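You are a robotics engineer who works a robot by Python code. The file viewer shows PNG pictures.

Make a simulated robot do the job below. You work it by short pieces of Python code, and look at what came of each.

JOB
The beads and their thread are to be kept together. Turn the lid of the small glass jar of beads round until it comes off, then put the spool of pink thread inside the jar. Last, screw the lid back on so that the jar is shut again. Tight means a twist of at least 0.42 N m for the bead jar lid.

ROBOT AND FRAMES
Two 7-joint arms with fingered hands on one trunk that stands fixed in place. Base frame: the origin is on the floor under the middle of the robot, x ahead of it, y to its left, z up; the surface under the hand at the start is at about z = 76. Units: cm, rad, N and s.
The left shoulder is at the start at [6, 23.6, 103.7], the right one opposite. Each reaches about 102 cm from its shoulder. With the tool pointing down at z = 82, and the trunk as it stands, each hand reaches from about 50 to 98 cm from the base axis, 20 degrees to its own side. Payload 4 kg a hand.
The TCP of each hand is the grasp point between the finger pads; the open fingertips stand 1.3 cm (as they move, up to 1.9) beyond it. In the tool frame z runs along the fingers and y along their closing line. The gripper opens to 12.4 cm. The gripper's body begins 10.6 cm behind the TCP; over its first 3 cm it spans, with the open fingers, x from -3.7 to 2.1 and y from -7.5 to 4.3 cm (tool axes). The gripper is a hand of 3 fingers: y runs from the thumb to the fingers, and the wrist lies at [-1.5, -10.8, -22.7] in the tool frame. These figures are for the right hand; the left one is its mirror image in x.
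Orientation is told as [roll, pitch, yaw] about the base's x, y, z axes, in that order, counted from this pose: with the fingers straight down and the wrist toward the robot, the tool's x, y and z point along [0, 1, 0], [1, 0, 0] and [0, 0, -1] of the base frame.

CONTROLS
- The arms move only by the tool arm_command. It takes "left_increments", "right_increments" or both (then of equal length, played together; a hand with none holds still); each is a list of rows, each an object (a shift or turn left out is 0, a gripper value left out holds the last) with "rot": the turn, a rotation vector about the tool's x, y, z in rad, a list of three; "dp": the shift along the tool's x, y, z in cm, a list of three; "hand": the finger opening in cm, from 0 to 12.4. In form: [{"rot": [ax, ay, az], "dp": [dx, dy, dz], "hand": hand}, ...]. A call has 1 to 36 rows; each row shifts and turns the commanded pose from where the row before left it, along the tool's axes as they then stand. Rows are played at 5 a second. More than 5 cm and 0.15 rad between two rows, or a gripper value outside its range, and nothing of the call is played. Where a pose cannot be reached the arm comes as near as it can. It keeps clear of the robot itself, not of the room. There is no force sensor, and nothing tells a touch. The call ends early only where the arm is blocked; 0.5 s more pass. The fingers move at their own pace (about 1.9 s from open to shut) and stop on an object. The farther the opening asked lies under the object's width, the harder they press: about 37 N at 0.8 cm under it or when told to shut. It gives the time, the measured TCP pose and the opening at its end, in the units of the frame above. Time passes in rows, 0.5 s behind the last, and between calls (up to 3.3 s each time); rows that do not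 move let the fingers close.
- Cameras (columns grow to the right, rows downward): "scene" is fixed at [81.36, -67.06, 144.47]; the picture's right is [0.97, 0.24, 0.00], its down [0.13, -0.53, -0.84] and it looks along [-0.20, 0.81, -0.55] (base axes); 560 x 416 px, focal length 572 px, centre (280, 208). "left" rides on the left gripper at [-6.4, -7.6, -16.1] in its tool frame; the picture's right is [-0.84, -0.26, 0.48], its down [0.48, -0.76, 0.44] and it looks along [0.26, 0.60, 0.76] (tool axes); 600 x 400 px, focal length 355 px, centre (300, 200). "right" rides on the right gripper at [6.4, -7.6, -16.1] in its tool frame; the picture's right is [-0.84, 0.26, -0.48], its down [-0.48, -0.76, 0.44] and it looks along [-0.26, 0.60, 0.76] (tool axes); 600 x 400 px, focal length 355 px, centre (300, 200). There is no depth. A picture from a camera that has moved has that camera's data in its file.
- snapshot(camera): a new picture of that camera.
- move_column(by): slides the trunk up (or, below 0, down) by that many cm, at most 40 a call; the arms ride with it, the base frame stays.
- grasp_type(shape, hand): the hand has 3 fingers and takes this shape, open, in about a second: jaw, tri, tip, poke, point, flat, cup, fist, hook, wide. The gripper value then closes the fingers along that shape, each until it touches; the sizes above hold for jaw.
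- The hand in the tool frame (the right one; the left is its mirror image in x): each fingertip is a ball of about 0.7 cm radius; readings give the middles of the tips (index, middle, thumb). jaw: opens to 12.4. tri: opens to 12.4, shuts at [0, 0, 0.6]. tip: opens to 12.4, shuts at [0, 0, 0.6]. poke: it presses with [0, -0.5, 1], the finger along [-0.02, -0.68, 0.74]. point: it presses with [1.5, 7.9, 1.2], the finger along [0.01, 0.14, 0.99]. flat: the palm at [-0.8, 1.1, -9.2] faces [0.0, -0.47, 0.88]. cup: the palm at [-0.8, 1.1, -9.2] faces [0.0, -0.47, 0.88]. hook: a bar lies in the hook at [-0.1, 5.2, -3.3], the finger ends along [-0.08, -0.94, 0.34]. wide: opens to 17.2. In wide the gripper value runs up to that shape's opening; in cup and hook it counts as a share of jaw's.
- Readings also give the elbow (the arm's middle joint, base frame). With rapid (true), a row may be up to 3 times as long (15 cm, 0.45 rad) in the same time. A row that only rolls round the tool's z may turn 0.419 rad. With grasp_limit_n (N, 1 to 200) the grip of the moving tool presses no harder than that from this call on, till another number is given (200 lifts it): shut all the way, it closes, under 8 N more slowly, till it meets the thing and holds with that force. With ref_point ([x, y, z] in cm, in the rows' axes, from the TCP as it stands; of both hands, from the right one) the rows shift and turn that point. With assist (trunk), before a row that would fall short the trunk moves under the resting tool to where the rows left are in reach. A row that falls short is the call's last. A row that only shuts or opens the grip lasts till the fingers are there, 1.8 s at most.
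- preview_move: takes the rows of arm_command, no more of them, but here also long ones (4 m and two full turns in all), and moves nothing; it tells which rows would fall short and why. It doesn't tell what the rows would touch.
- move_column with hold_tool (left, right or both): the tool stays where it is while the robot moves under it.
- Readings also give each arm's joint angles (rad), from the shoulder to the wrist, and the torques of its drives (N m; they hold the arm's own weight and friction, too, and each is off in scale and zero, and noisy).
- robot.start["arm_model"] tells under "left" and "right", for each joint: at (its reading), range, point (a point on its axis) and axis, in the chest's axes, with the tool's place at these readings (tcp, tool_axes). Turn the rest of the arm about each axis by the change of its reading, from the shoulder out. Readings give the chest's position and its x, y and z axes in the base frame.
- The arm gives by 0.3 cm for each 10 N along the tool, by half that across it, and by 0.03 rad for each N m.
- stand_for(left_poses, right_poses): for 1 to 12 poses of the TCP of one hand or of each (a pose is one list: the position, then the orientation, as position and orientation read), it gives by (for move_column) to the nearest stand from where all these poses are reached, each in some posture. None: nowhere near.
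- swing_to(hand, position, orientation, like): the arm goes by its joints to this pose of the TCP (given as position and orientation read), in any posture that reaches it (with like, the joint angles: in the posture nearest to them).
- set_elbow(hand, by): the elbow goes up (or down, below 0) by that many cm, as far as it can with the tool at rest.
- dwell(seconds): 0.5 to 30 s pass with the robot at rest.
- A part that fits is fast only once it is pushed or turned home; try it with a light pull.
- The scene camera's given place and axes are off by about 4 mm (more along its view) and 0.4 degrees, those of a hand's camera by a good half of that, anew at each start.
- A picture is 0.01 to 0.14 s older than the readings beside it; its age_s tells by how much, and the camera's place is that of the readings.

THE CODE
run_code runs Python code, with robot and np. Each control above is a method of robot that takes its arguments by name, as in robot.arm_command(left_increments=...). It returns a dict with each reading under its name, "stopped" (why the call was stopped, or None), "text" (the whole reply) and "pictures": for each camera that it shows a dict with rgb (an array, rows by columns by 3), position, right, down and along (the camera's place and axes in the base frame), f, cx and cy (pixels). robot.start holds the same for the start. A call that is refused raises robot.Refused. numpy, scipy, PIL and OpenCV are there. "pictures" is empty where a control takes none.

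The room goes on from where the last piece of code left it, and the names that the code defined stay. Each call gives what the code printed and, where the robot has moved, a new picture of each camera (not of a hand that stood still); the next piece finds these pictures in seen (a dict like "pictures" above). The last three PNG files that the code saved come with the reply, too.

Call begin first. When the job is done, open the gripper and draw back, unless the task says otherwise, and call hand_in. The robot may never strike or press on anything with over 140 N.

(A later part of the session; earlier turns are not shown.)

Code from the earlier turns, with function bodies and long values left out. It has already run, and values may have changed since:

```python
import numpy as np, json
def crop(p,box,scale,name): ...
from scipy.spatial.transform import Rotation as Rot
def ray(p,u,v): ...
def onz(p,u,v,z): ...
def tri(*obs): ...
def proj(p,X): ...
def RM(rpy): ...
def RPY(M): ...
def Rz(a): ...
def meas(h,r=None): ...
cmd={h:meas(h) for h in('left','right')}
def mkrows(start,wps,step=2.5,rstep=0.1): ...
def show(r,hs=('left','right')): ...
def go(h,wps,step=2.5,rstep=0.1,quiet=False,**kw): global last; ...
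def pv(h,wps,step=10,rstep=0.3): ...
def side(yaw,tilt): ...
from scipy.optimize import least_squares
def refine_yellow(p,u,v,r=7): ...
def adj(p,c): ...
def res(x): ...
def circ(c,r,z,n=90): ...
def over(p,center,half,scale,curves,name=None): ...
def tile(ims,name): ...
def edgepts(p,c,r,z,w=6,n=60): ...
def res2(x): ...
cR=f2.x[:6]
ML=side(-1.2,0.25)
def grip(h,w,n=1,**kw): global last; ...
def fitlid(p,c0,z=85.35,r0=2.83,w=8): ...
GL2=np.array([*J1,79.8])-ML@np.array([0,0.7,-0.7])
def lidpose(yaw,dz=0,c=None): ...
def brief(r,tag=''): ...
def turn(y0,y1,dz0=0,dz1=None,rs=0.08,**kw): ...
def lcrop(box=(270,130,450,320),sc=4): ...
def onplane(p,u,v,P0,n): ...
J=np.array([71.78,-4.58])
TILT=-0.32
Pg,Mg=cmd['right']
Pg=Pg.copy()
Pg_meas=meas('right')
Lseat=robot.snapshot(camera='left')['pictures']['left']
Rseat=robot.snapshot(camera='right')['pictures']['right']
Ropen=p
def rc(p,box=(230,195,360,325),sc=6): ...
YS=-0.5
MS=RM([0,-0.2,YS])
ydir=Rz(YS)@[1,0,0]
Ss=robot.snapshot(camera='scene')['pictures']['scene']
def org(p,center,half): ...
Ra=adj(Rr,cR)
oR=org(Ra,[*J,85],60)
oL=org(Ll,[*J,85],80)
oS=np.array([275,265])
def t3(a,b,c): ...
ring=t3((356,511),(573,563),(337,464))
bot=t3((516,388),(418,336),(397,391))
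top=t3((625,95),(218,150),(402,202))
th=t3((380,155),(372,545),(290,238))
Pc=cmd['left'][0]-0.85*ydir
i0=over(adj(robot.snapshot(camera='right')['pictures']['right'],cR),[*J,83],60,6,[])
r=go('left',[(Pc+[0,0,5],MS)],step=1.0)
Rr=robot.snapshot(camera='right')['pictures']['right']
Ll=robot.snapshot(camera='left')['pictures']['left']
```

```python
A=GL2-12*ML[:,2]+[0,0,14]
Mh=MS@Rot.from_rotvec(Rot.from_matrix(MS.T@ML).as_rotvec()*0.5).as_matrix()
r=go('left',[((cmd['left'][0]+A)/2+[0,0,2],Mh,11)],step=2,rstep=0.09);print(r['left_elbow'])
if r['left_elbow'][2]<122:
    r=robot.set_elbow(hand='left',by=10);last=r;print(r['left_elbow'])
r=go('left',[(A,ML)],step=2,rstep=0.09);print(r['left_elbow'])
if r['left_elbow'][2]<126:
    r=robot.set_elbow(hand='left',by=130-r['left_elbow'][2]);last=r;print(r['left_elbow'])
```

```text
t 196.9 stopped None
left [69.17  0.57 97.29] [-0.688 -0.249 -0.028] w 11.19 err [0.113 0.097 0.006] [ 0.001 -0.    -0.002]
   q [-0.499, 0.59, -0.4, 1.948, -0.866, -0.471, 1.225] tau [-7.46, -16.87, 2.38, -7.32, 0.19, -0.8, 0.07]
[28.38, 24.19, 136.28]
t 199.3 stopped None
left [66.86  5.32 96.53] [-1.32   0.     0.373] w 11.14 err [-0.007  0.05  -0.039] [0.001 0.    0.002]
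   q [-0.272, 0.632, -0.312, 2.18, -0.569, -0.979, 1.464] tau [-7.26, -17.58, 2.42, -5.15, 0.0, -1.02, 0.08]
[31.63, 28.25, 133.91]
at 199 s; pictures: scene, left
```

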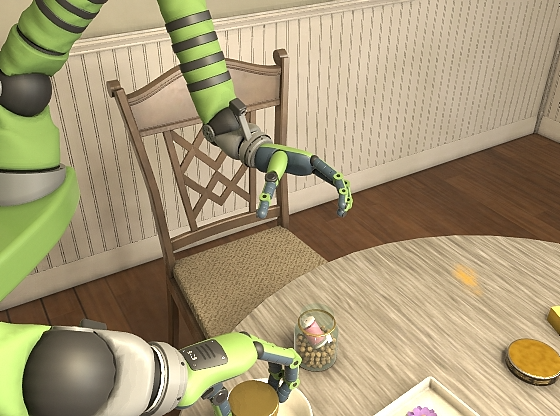

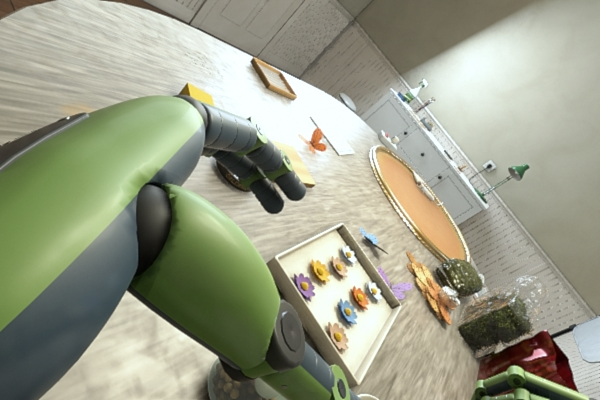

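```python
r=robot.set_elbow(hand='left',by=-4);last=r;print(r['left_elbow'])
for h_ in (8,0):
    r=go('left',[(GL2-12*ML[:,2]+[0,0,h_],ML)],step=2,quiet=True);print(r['left_elbow'])
    assert r['left_elbow'][2]>113
r=go('left',[(GL2-3*ML[:,2],ML)],step=1.5,quiet=True)
r=go('left',[(GL2,ML)],step=0.6);print(r['left_elbow'])
```

```text
[32.16, 38.72, 130.26]
[35.38, 38.8, 125.81]
[39.41, 39.07, 118.98]
t 206.5 stopped None
left [71.08 -5.45 79.72] [-1.319  0.     0.373] w 11.11 err [-0.001  0.117  0.12 ] [0.002 0.001 0.002]
   q [0.113, 1.15, 0.246, 1.868, -0.398, -0.988, 0.93] tau [-9.68, -23.24, 6.94, -2.45, -0.33, -1.08, -0.05]
[43.74, 31.24, 114.41]
at 207 s; pictures: scene, left
```

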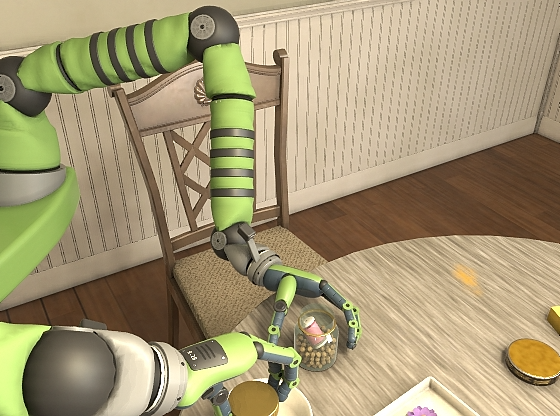

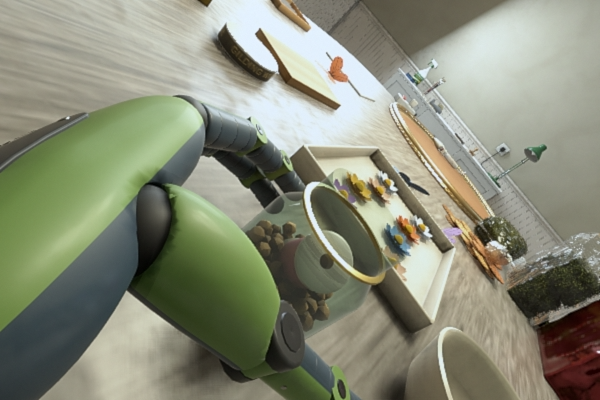

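```python
r=go('left',[(GL2+[0,-0.05,-0.05],ML,9.5)],step=0.6,quiet=True)
grip('left',0,n=5,grasp_limit_n=7)
grip('left',0,n=4,grasp_limit_n=40)
r=go('right',[([70,-16,92],RM([0,TILT,0.9]))],step=1.2,rstep=0.06);print(r['right_elbow'],r['right_fingertips'])
robot.dwell(seconds=0.5)
p=robot.snapshot(camera='right')['pictures']['right']
cv=[circ(J,2.6,85.1,40),circ(J,2.95,83.4,40)]
tile([over(adj(q,cR),[*J,82],65,6,cv) for q in (Ropen,p)],'a.png')
tile([rc(Rseat),rc(p)],'b.png')
```

```text
t 210.2 stopped None
left [71.11 -5.49 79.63] [-1.319  0.     0.373] w 7.97 err [0.029 0.127 0.08 ] [0.002 0.001 0.002]
   q [0.115, 1.152, 0.246, 1.866, -0.4, -0.99, 0.93] tau [-9.37, -22.77, 7.01, -2.68, -0.49, -0.9, 0.0]
   tips [[-0.78, 4.23, 0.47], [0.93, 4.3, 0.49], [-0.03, -4.87, 0.54]]
t 211.3 stopped None
left [71.07 -5.51 79.67] [-1.319  0.     0.373] w 8.19 err [-0.011  0.107  0.12 ] [0.002 0.001 0.002]
   q [0.115, 1.152, 0.246, 1.868, -0.4, -0.99, 0.93] tau [-8.57, -22.73, 6.08, -3.45, -0.07, -0.87, -0.08]
   tips [[-0.78, 4.23, 0.47], [0.84, 4.39, 0.51], [0.04, -3.94, 0.9]]
t 213.7 stopped None
right [ 69.77 -16.16  91.81] [ 0.004 -0.323  0.903] w 6.28 err [-0.23 -0.16 -0.19] [0.005 0.001 0.004]
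   q [0.756, 0.796, 0.962, 1.768, -0.393, 0.314, -0.817] tau [-8.16, -20.92, 9.08, -4.14, 0.46, -0.74, -0.05]
[30.34, -49.41, 121.92] [[0.84, 3.7, 0.48], [-0.79, 3.84, 0.44], [0.01, -3.94, 0.7]]
at 214 s; pictures: scene, right, left, a.png, b.png
```

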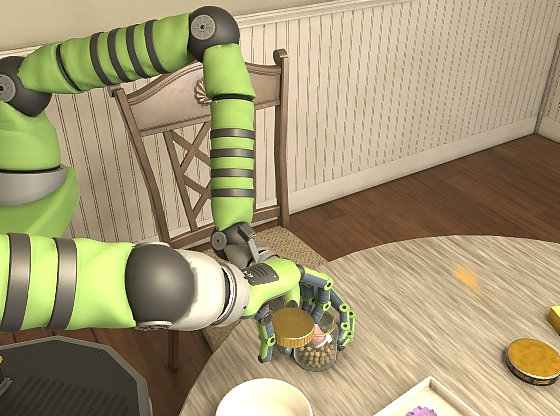

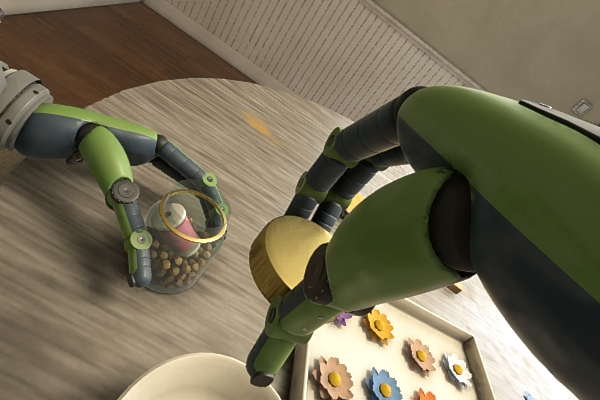

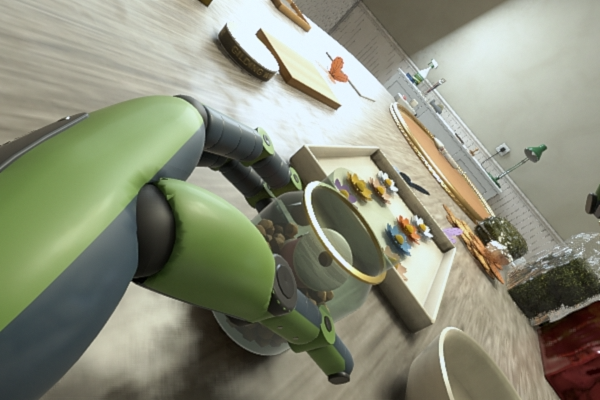

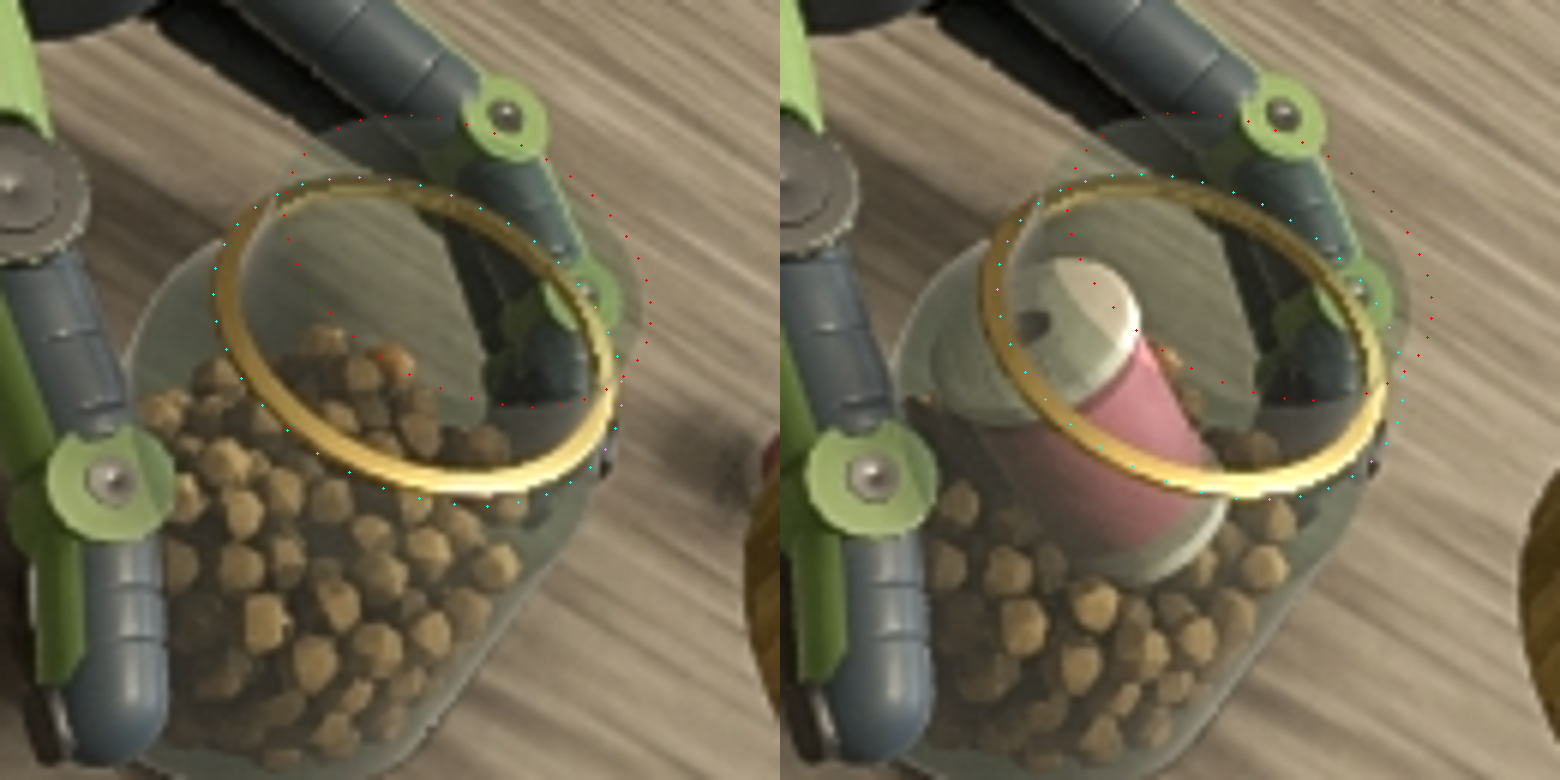

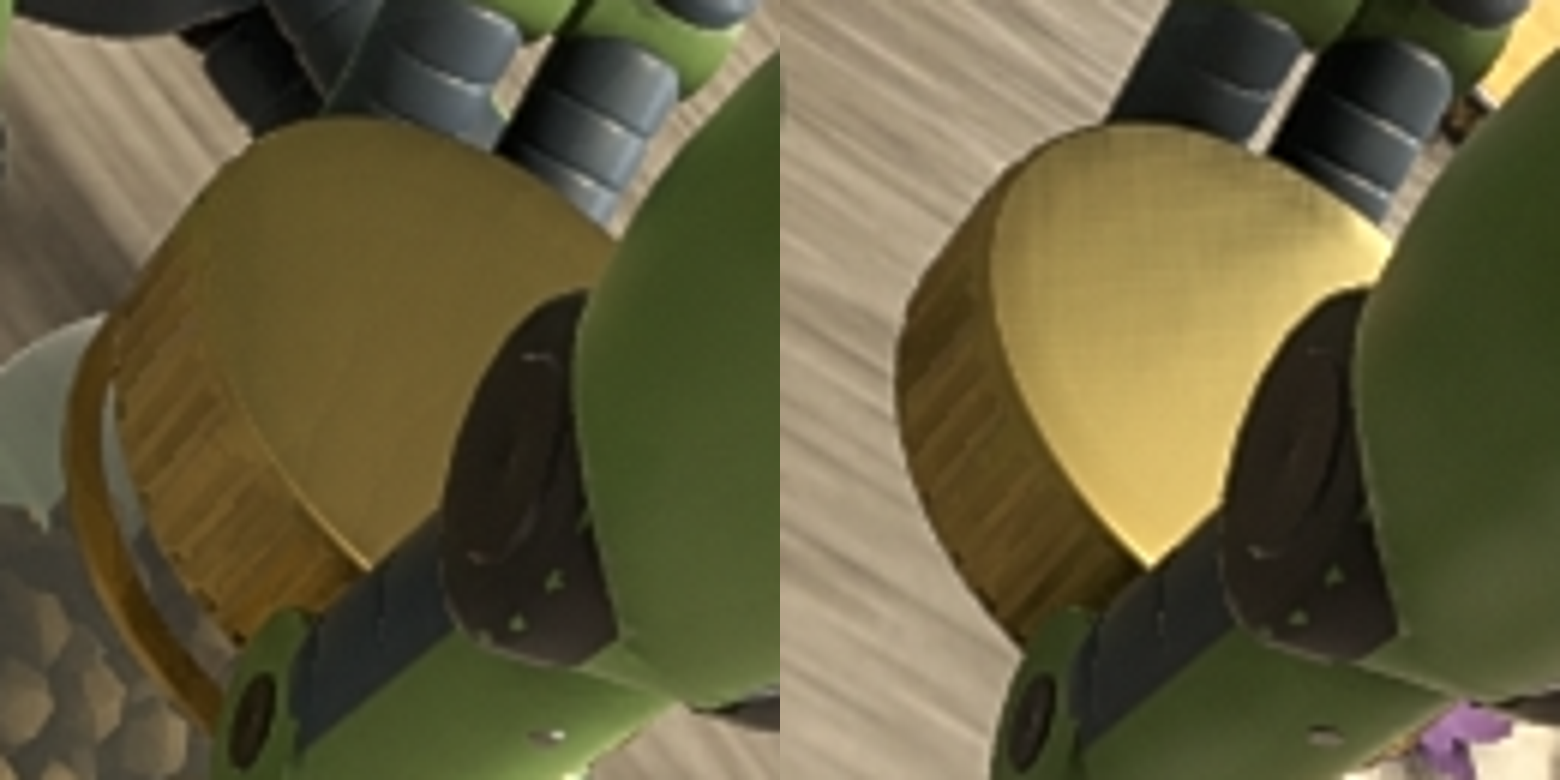

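```python
J=J+[-0.1,0.02]
Pg2=Pg+[-0.1,0.02,0]
r=go('right',[(Pg2+[0,0,7],Mg)],step=1.2,rstep=0.06,quiet=True)
r=go('right',[(Pg2+[0,0,2.2],Mg)],step=0.8);print(Pg_meas[0])
Ll=robot.snapshot(camera='left')['pictures']['left'];Rr=robot.snapshot(camera='right')['pictures']['right']
tile([rc(Lseat,(280,100,480,320),4),rc(Ll,(280,100,480,320),4)],'a.png')
tile([rc(Rseat,(190,190,350,370),4),rc(Rr,(190,190,350,370),4)],'b.png')
```

```text
t 222.1 stopped None
right [71.45 -5.03 86.05] [ 0.003 -0.323  1.451] w 6.24 err [-0.358 -0.024  0.05 ] [0.003 0.002 0.002]
   q [0.539, 1.203, 1.054, 1.358, -0.461, 0.812, -1.192] tau [-9.84, -24.02, 10.46, -1.73, 0.88, -0.4, -0.08]
[71.75 -5.24 83.83]
at 222 s; pictures: scene, right, a.png, b.png
```

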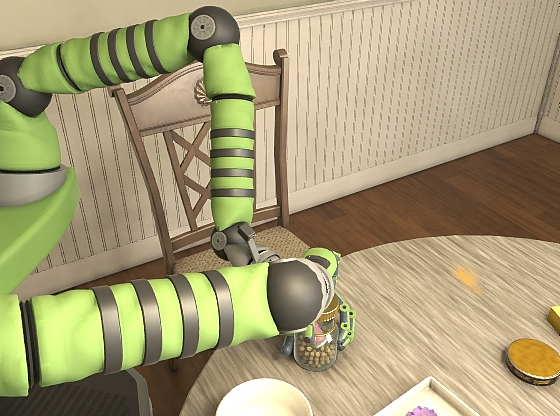

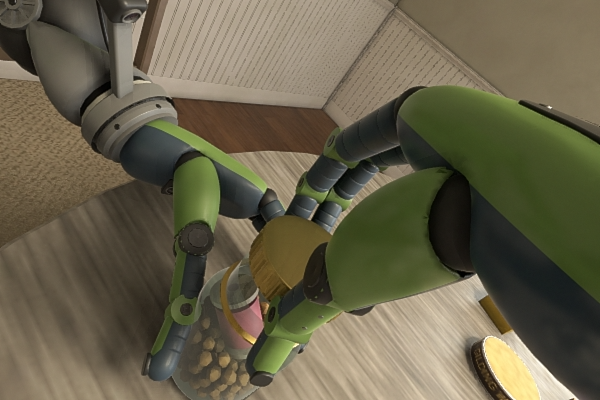

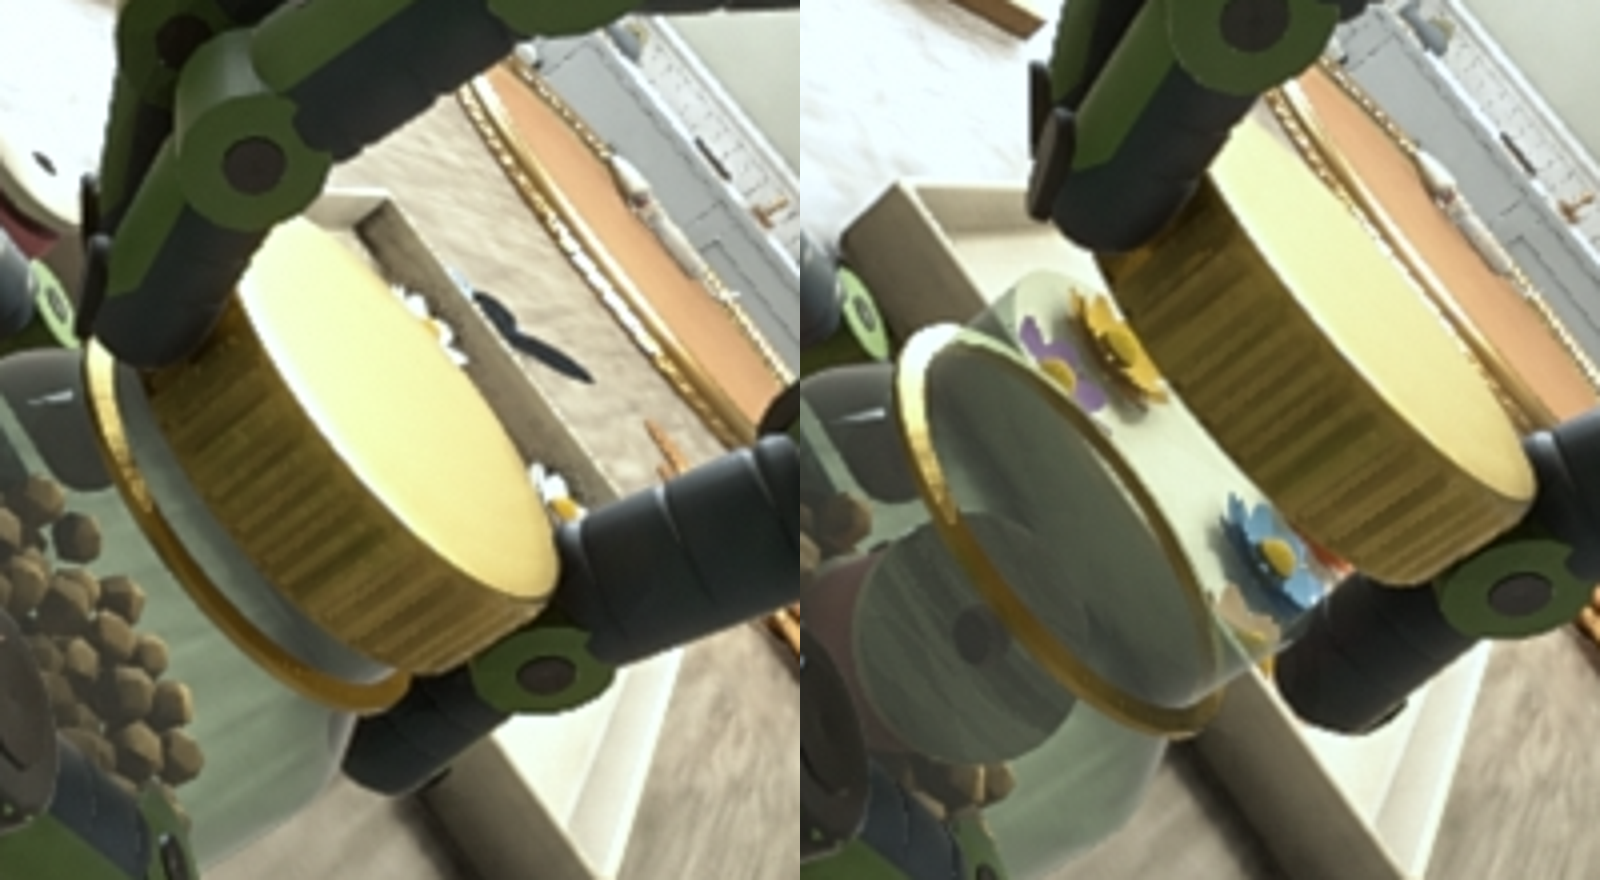

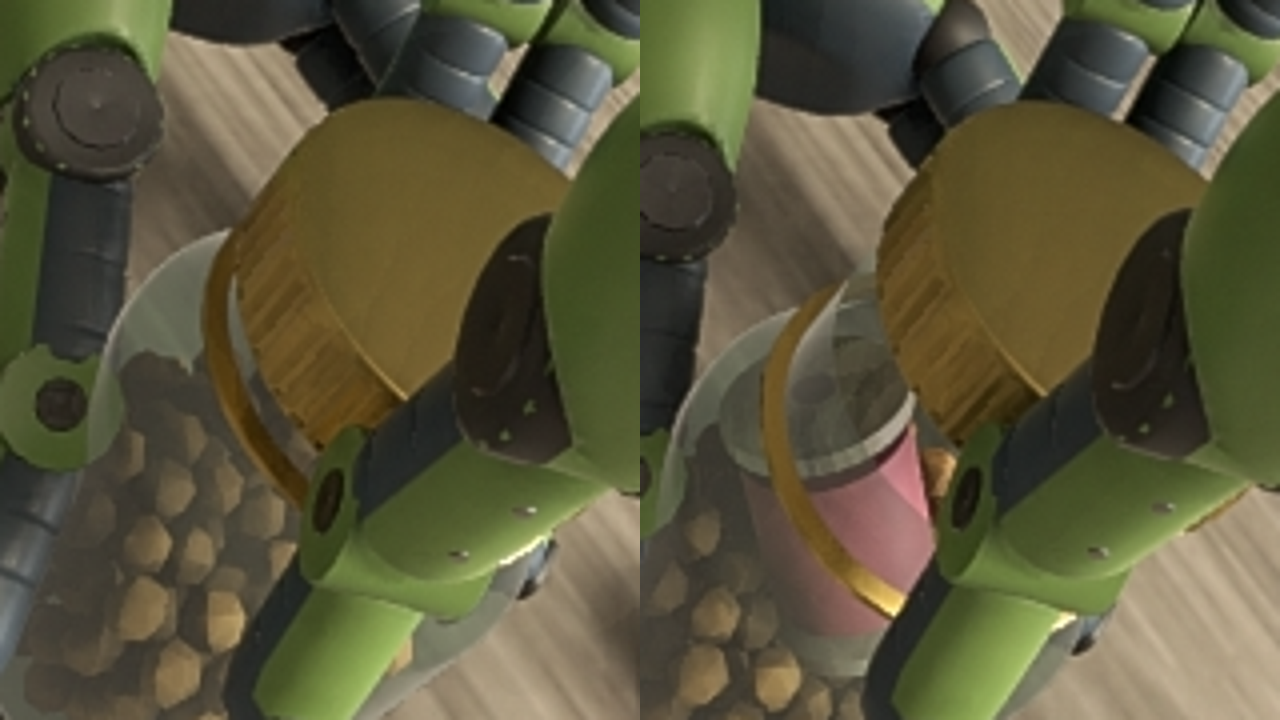

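```python
cv=[circ(J,2.6,85.1,60),circ(J,2.95,83.4,60),circ(J,3.25,76.5,60)]
tile([over(q,[*J,81],105,4,cv) for q in (Lseat,Ll)],'a.png')
tile([over(adj(q,cR),[*J,81],100,4,cv) for q in (Rseat,Rr)],'b.png')
Ss=robot.snapshot(camera='scene')['pictures']['scene']
```

```text
at 226 s; pictures: a.png, b.png
```

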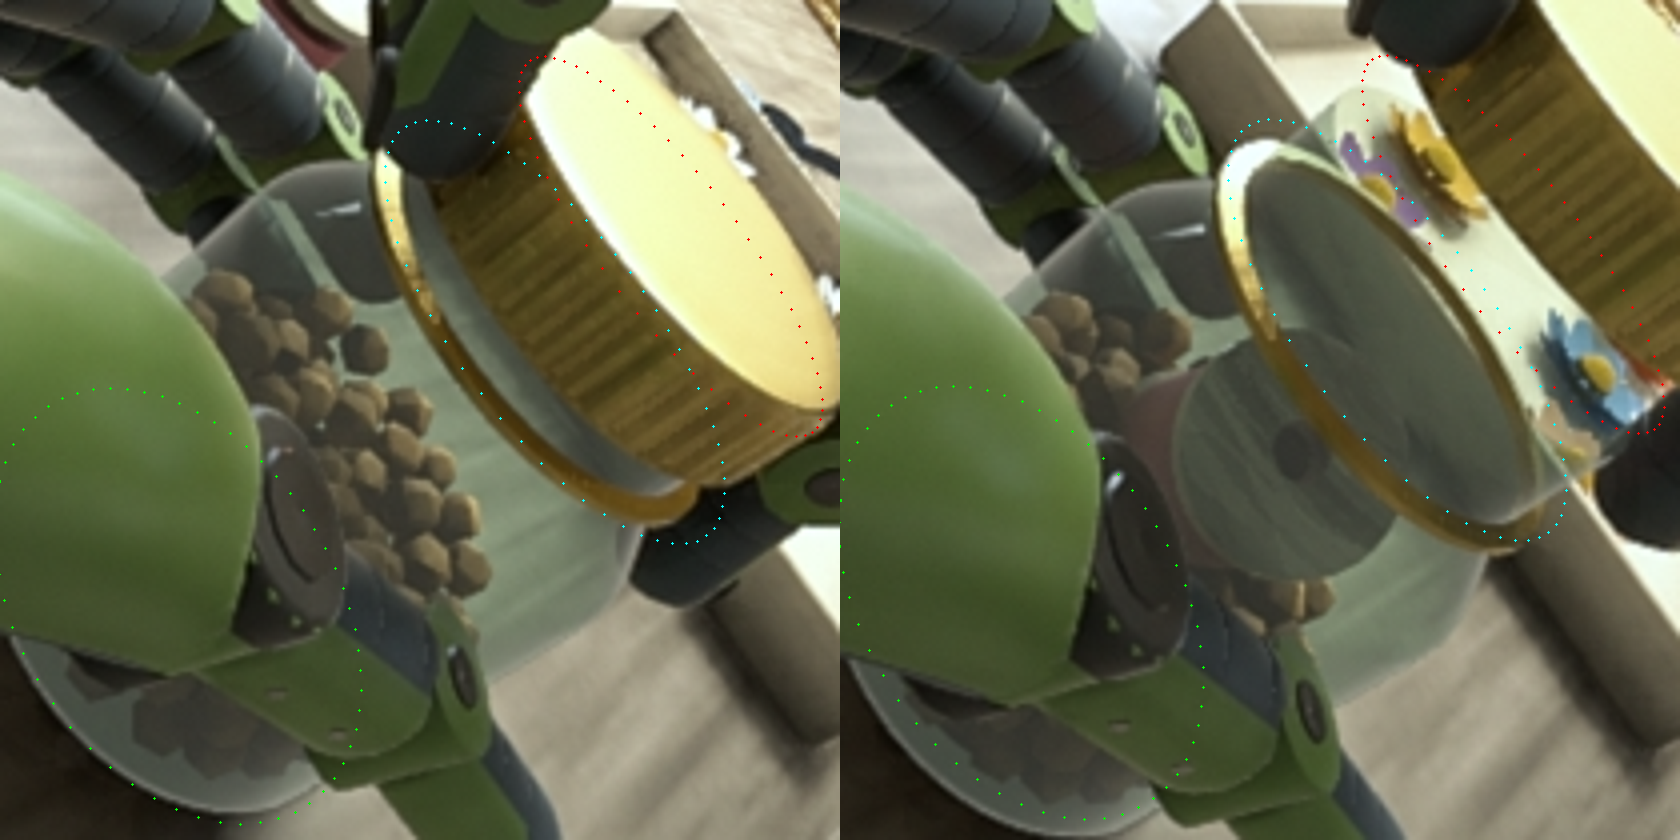

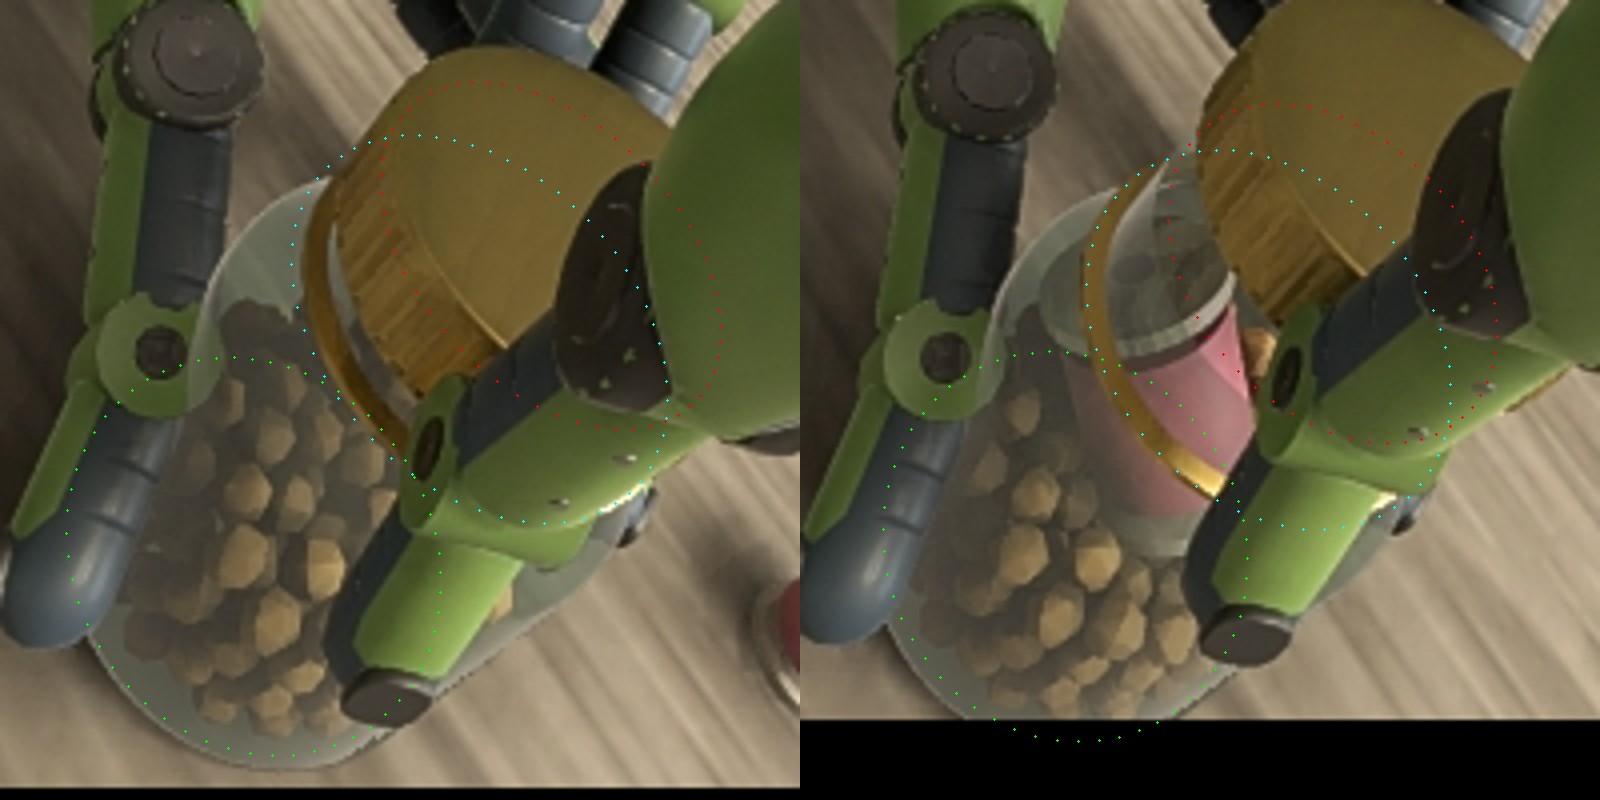

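```python
J=np.array([71.6,-4.58])
tgt=np.array([71.55,-5.16])
Pg2=Pg2+[0.02,-0.1,0]
ims=[]
for d in (1.4,0.8,0.3):
    r=go('right',[(Pg2+[0,0,d],Mg)],step=0.25)
    ims.append(lcrop((290,110,470,310),3))
    pm=meas('right')[0]
    if pm[2]-cmd['right'][0][2]>0.25: break
    if d>1: Pg2[:2]+=0.6*(tgt-pm[:2])
tile(ims,'a.png')
```

```text
t 230.2 stopped None
right [71.53 -5.2  85.22] [ 0.003 -0.323  1.453] w 6.18 err [-0.298 -0.094  0.02 ] [0.003 0.002 0.004]
   q [0.543, 1.213, 1.049, 1.36, -0.464, 0.808, -1.201] tau [-9.21, -23.92, 10.09, -1.84, 0.93, -0.39, -0.1]
t 231.7 stopped None
right [71.5  -5.16 84.64] [ 0.003 -0.325  1.451] w 6.21 err [-0.34  -0.078  0.04 ] [0.005 0.002 0.002]
   q [0.543, 1.222, 1.045, 1.354, -0.466, 0.805, -1.208] tau [-8.94, -23.45, 9.5, -1.75, 0.66, -0.21, -0.11]
t 232.7 stopped None
right [71.61 -5.18 84.18] [ 0.005 -0.323  1.451] w 6.28 err [-0.23  -0.098  0.08 ] [0.004 0.004 0.003]
   q [0.545, 1.229, 1.042, 1.354, -0.466, 0.801, -1.213] tau [-7.79, -23.4, 7.55, -1.45, 0.02, -0.49, -0.28]
at 233 s; pictures: scene, right, a.png
```

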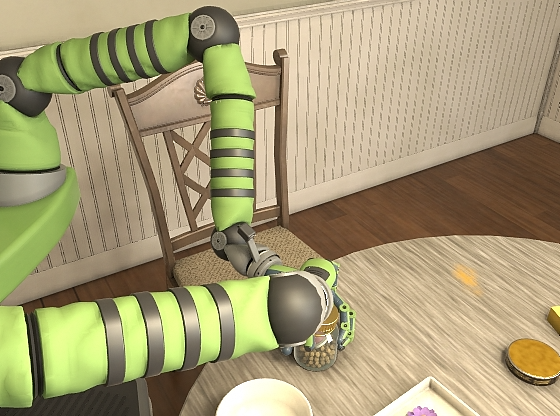

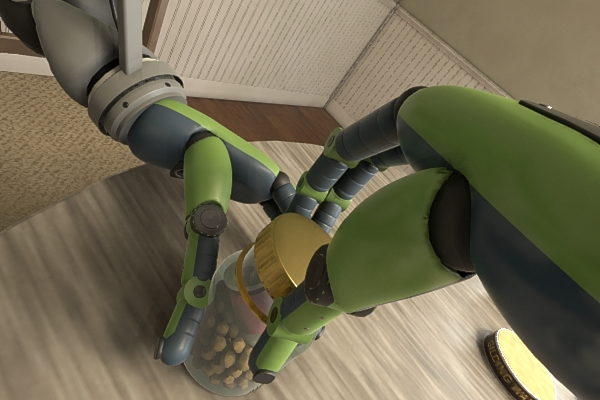

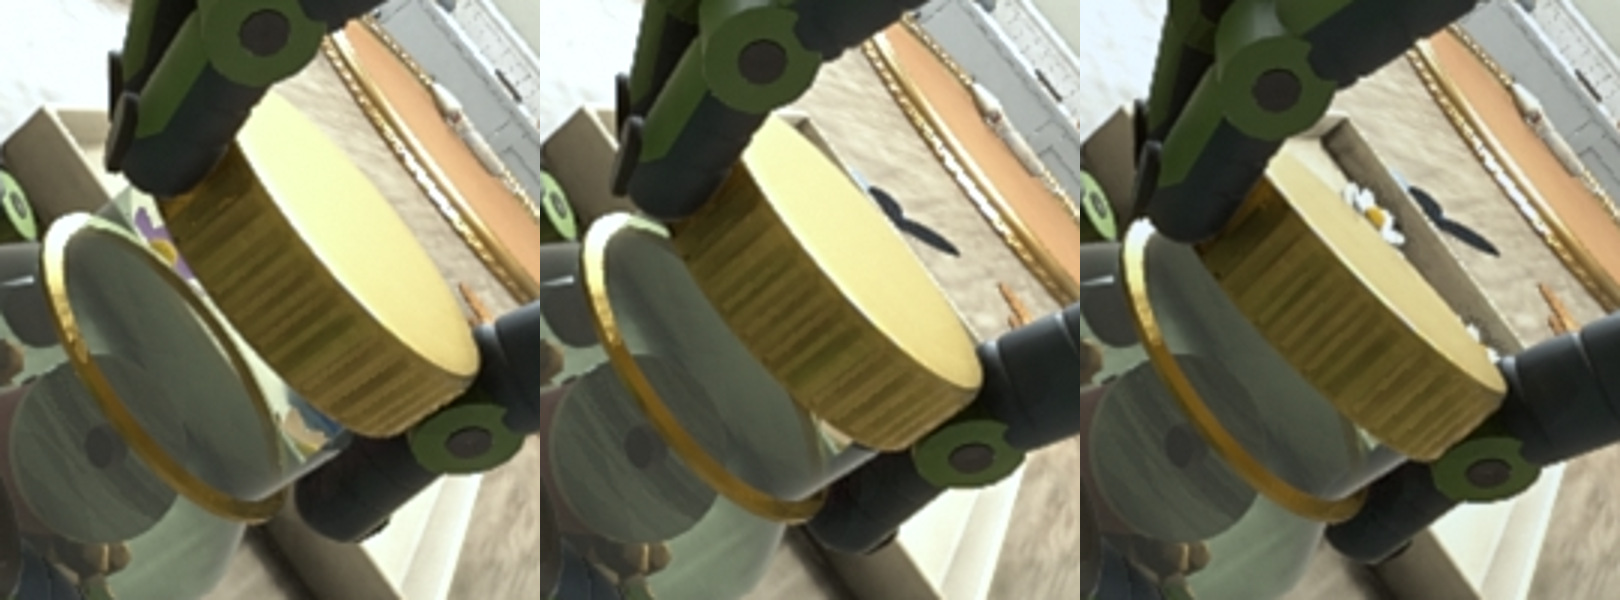

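```python
r=go('right',[(Pg2+[0,0,1.3],Mg)],step=0.3)
Ll=robot.snapshot(camera='left')['pictures']['left'];Rr=robot.snapshot(camera='right')['pictures']['right'];Ss=robot.snapshot(camera='scene')['pictures']['scene']
crop(Ll,(290,110,470,310),5,'a.png');crop(Rr,(200,190,360,370),6,'b.png');crop(Ss,(280,280,360,380),9,'c.png')
```

```text
t 237.5 stopped None
right [71.57 -5.11 85.22] [ 0.003 -0.323  1.453] w 6.13 err [-0.27  -0.028  0.12 ] [0.003 0.002 0.004]
   q [0.541, 1.215, 1.045, 1.356, -0.463, 0.806, -1.206] tau [-9.21, -24.51, 10.38, -1.13, 0.94, -0.41, -0.01]
at 238 s; pictures: scene, right, a.png, b.png, c.png
```

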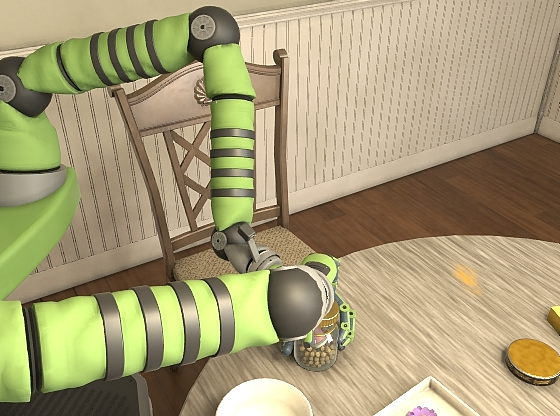

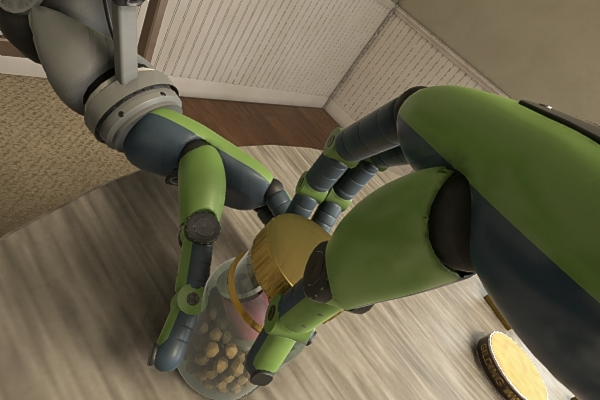

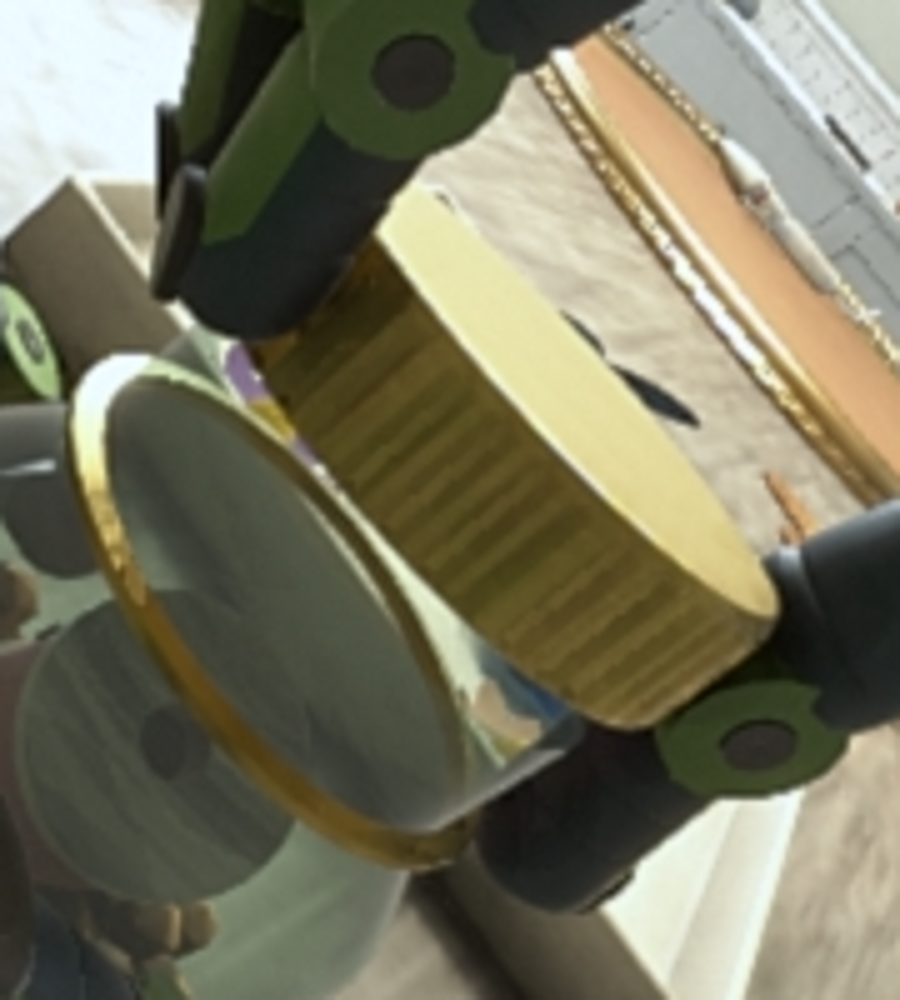

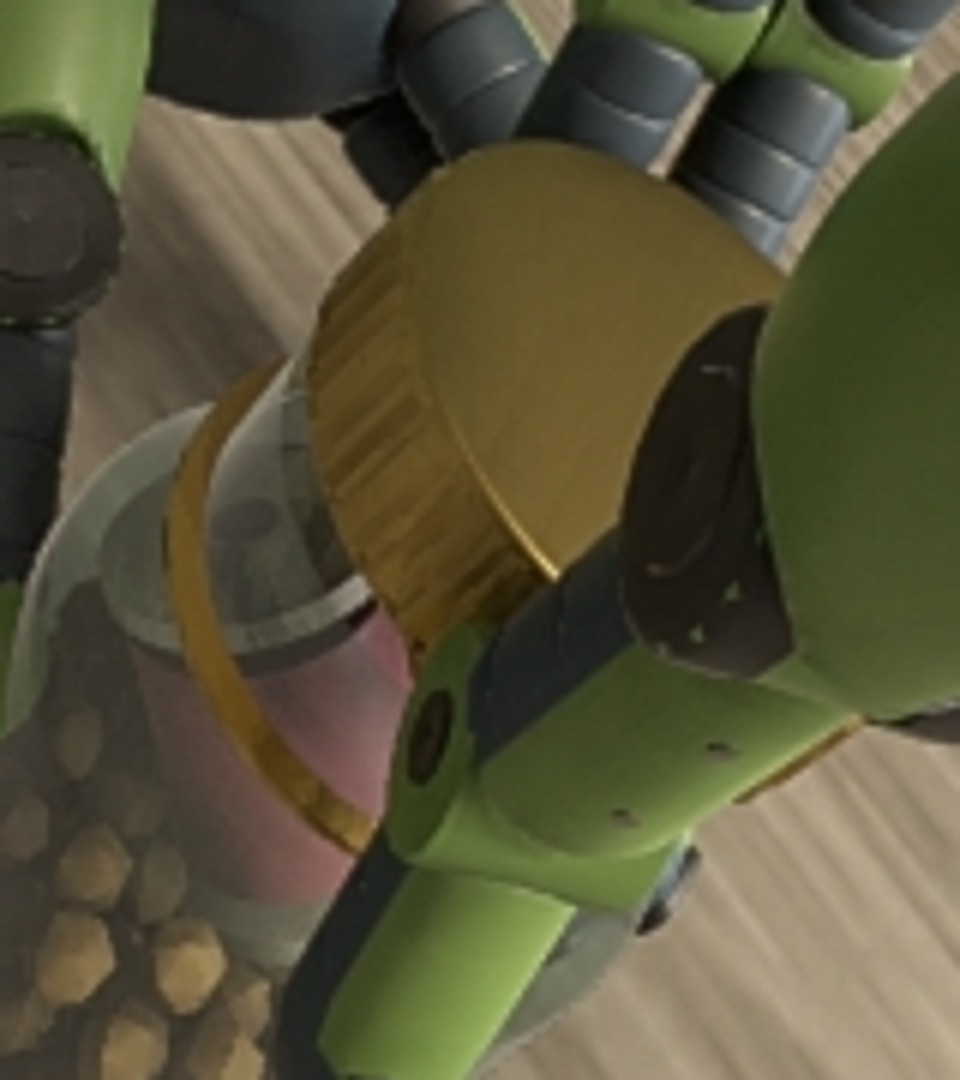

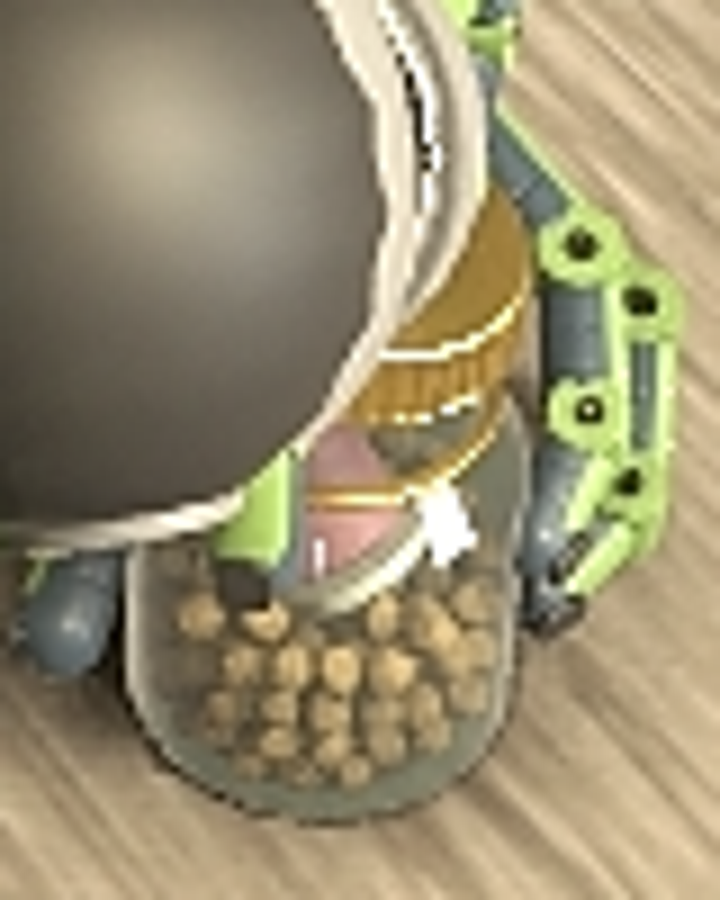

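```python
def circ3(c,n,r,N=720):
    n=n/np.linalg.norm(n);a=np.cross(n,[0,1,0]);a/=np.linalg.norm(a);b=np.cross(n,a);t=np.linspace(0,2*np.pi,N)
    return c+r*(np.outer(np.cos(t),a)+np.outer(np.sin(t),b))
def dcurve(p,C,pts):
    q=proj(p,C);A=q[:-1];B=q[1:];D=B-A;o=[]
    for x in pts:
        t=np.clip(((x-A)*D).sum(1)/(D*D).sum(1),0,1);d=x-(A+t[:,None]*D);k=np.argmin((d*d).sum(1))
        o.append((D[k,0]*d[k,1]-D[k,1]*d[k,0])/np.linalg.norm(D[k]))
    return o
fl=lambda a:np.array(a)/5+[290,110];fr=lambda a:np.array(a)/6+[200,190]
Lt=fl([(375,235),(420,300),(470,368),(530,440),(590,500),(650,552),(710,595),(762,618),(418,183),(470,222),(530,280),(600,355),(680,450),(740,530),(775,590)])
Lbm=fl([(250,355),(285,415),(330,475),(385,543),(440,603),(500,657),(560,700),(620,726)])
Lr=fl([(88,430),(100,505),(135,590),(190,685),(272,778),(355,835),(415,850),(452,835),(130,368),(200,385),(290,462),(380,580),(440,700)])
Rt=fr([(440,175),(412,250),(415,330),(440,410),(490,495),(550,572),(520,142),(600,152),(690,195),(780,272)])
Rb=fr([(322,310),(310,400),(328,490),(362,575),(405,645)])
Rg=fr([(255,385),(205,455),(187,540),(198,630),(240,720),(300,795),(355,835)])
Ra=adj(Rr,cR)
def model(x):
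    n=np.array([x[3],x[4],1.]);n/=np.linalg.norm(n);m=np.array([x[16],x[17],1.])
    La=adj(Ll,x[8:14])
    return La,circ3(x[:3],n,2.83),circ3(x[:3]-x[15]*n,n,2.86),circ3(x[5:8],m,x[14]),n
def rs(x):
    La,T,B,G,n=model(x)
    return np.r_[np.array(dcurve(La,T,Lt)+dcurve(La,B,Lbm)+dcurve(La,G,Lr)+dcurve(Ra,T,Rt)+dcurve(Ra,B,Rb)+dcurve(Ra,G,Rg))/0.6,x[8:11]/0.25,x[11:14]/0.005,(x[14]-2.78)/0.05,(x[15]-1.6)/0.1,x[16:18]/0.01]
g=least_squares(rs,np.r_[71.7,-4.6,87,0.1,0,71.6,-4.6,83.4,np.zeros(6),2.78,1.6,0,0],diff_step=None,x_scale=1)
x=g.x;La,T,B,G,n=model(x);print(x,np.std(g.fun));print('lid bottom centre',x[:3]-x[15]*n,'n',n,'ring',x[5:8])
tile([over(La,[*J,85.5],85,5,[T[::12],B[::12],G[::12]]),over(Ra,[*J,85.5],85,5,[T[::12],B[::12],G[::12]])],'a.png')
```

```text
[71.893 -4.542 86.841  0.077  0.032 71.617 -4.529 83.451  0.164 -0.212
 -0.489  0.001  0.002 -0.     2.741  1.434 -0.003 -0.02 ] 0.8092948478926142
lid bottom centre [71.783 -4.587 85.412] n [0.077 0.031 0.997] ring [71.617 -4.529 83.451]
at 238 s; pictures: a.png
```

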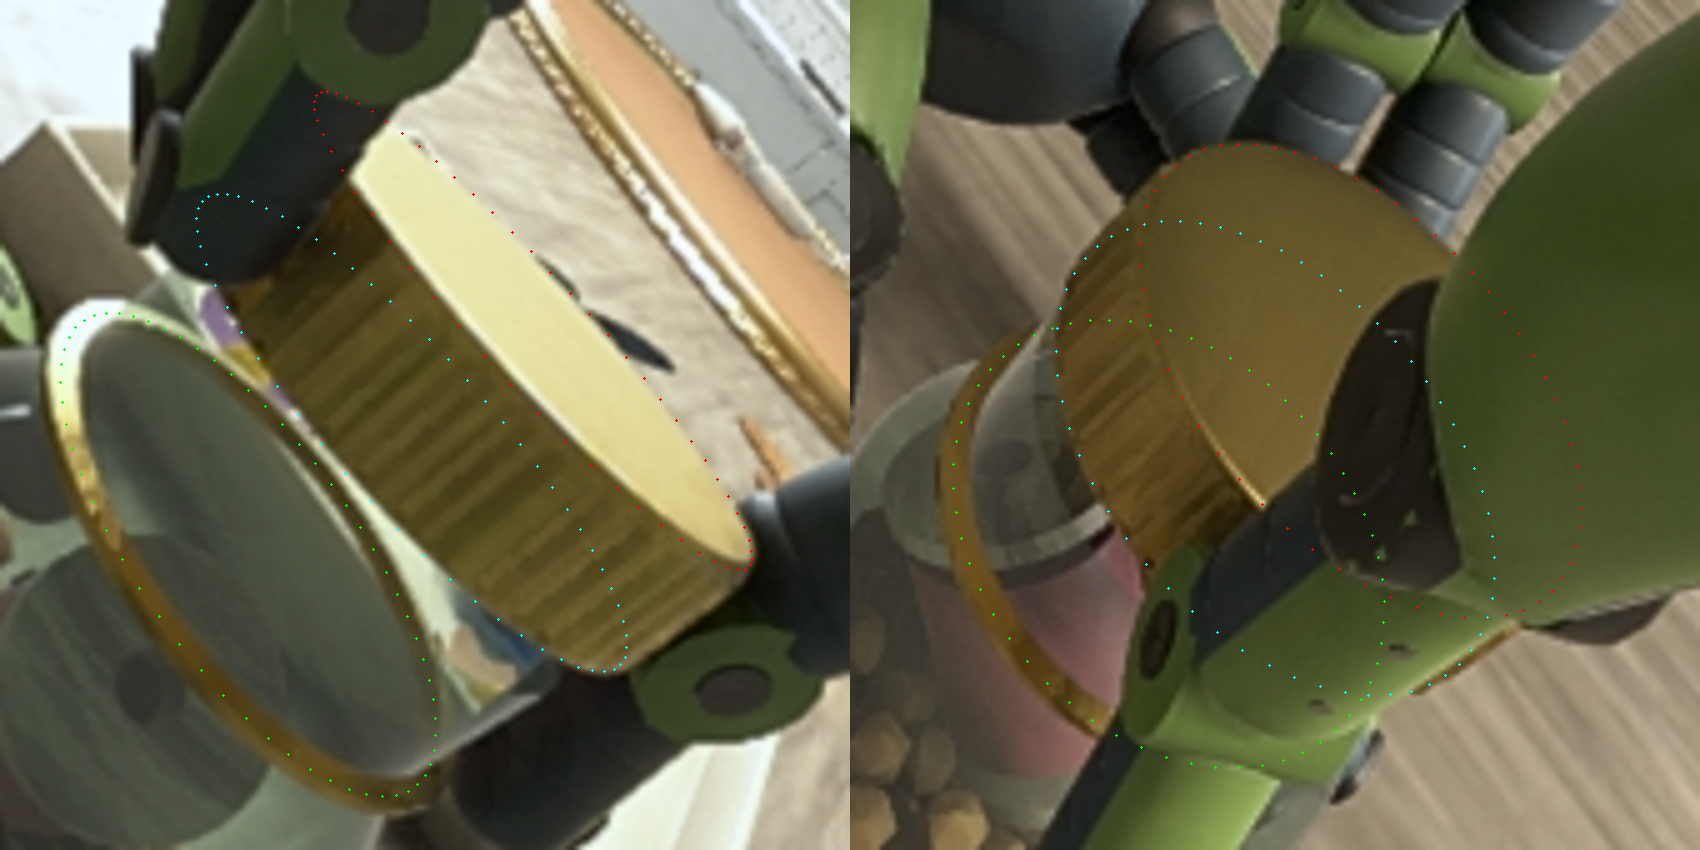

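```python
Bc=x[:3]-x[15]*n
Rl=Rot.from_rotvec(np.cross(n,[0,0,1])*0.9).as_matrix()
pm,Mm=meas('right');err=pm-cmd['right'][0]
Pn=Bc+Rl@(pm-Bc)-err+[-0.22,0.06,0];Mn=Rl@cmd['right'][1]
print('want',Pn+err)
r=go('right',[(Pn+[0,0,0.1],Mn)],step=0.1,rstep=0.025)
ims=[lcrop((290,110,470,310),3)]
for d in (-0.5,-1.0):
    r=go('right',[(Pn+[0,0,d],Mn)],step=0.2)
    ims.append(lcrop((290,110,470,310),3))
    if abs(r['right_joint torques'][4]-0.9)>0.5: break
tile(ims,'a.png')
```

```text
want [71.364 -5.044 85.191]
t 242.1 stopped None
right [71.29 -5.14 85.14] [-0.068 -0.359  1.479] w 6.15 err [-0.344 -0.124 -0.031] [0.003 0.001 0.006]
   q [0.585, 1.215, 1.072, 1.424, -0.476, 0.735, -1.251] tau [-9.13, -23.44, 10.63, -1.24, 0.83, -0.42, -0.05]
t 243.1 stopped None
right [71.25 -5.08 84.44] [-0.068 -0.359  1.479] w 6.15 err [-0.384 -0.064 -0.131] [0.003 0.001 0.006]
   q [0.588, 1.223, 1.068, 1.424, -0.478, 0.73, -1.26] tau [-9.44, -23.52, 10.08, -1.54, 0.82, -0.37, -0.11]
t 244.4 stopped None
right [71.44 -5.14 84.1 ] [-0.072 -0.362  1.478] w 6.15 err [-0.194 -0.124  0.029] [ 0.006 -0.003  0.004]
   q [0.59, 1.23, 1.065, 1.421, -0.48, 0.728, -1.265] tau [-9.21, -23.49, 10.29, -1.4, 0.88, -0.41, -0.15]
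at 244 s; pictures: scene, right, a.png
```

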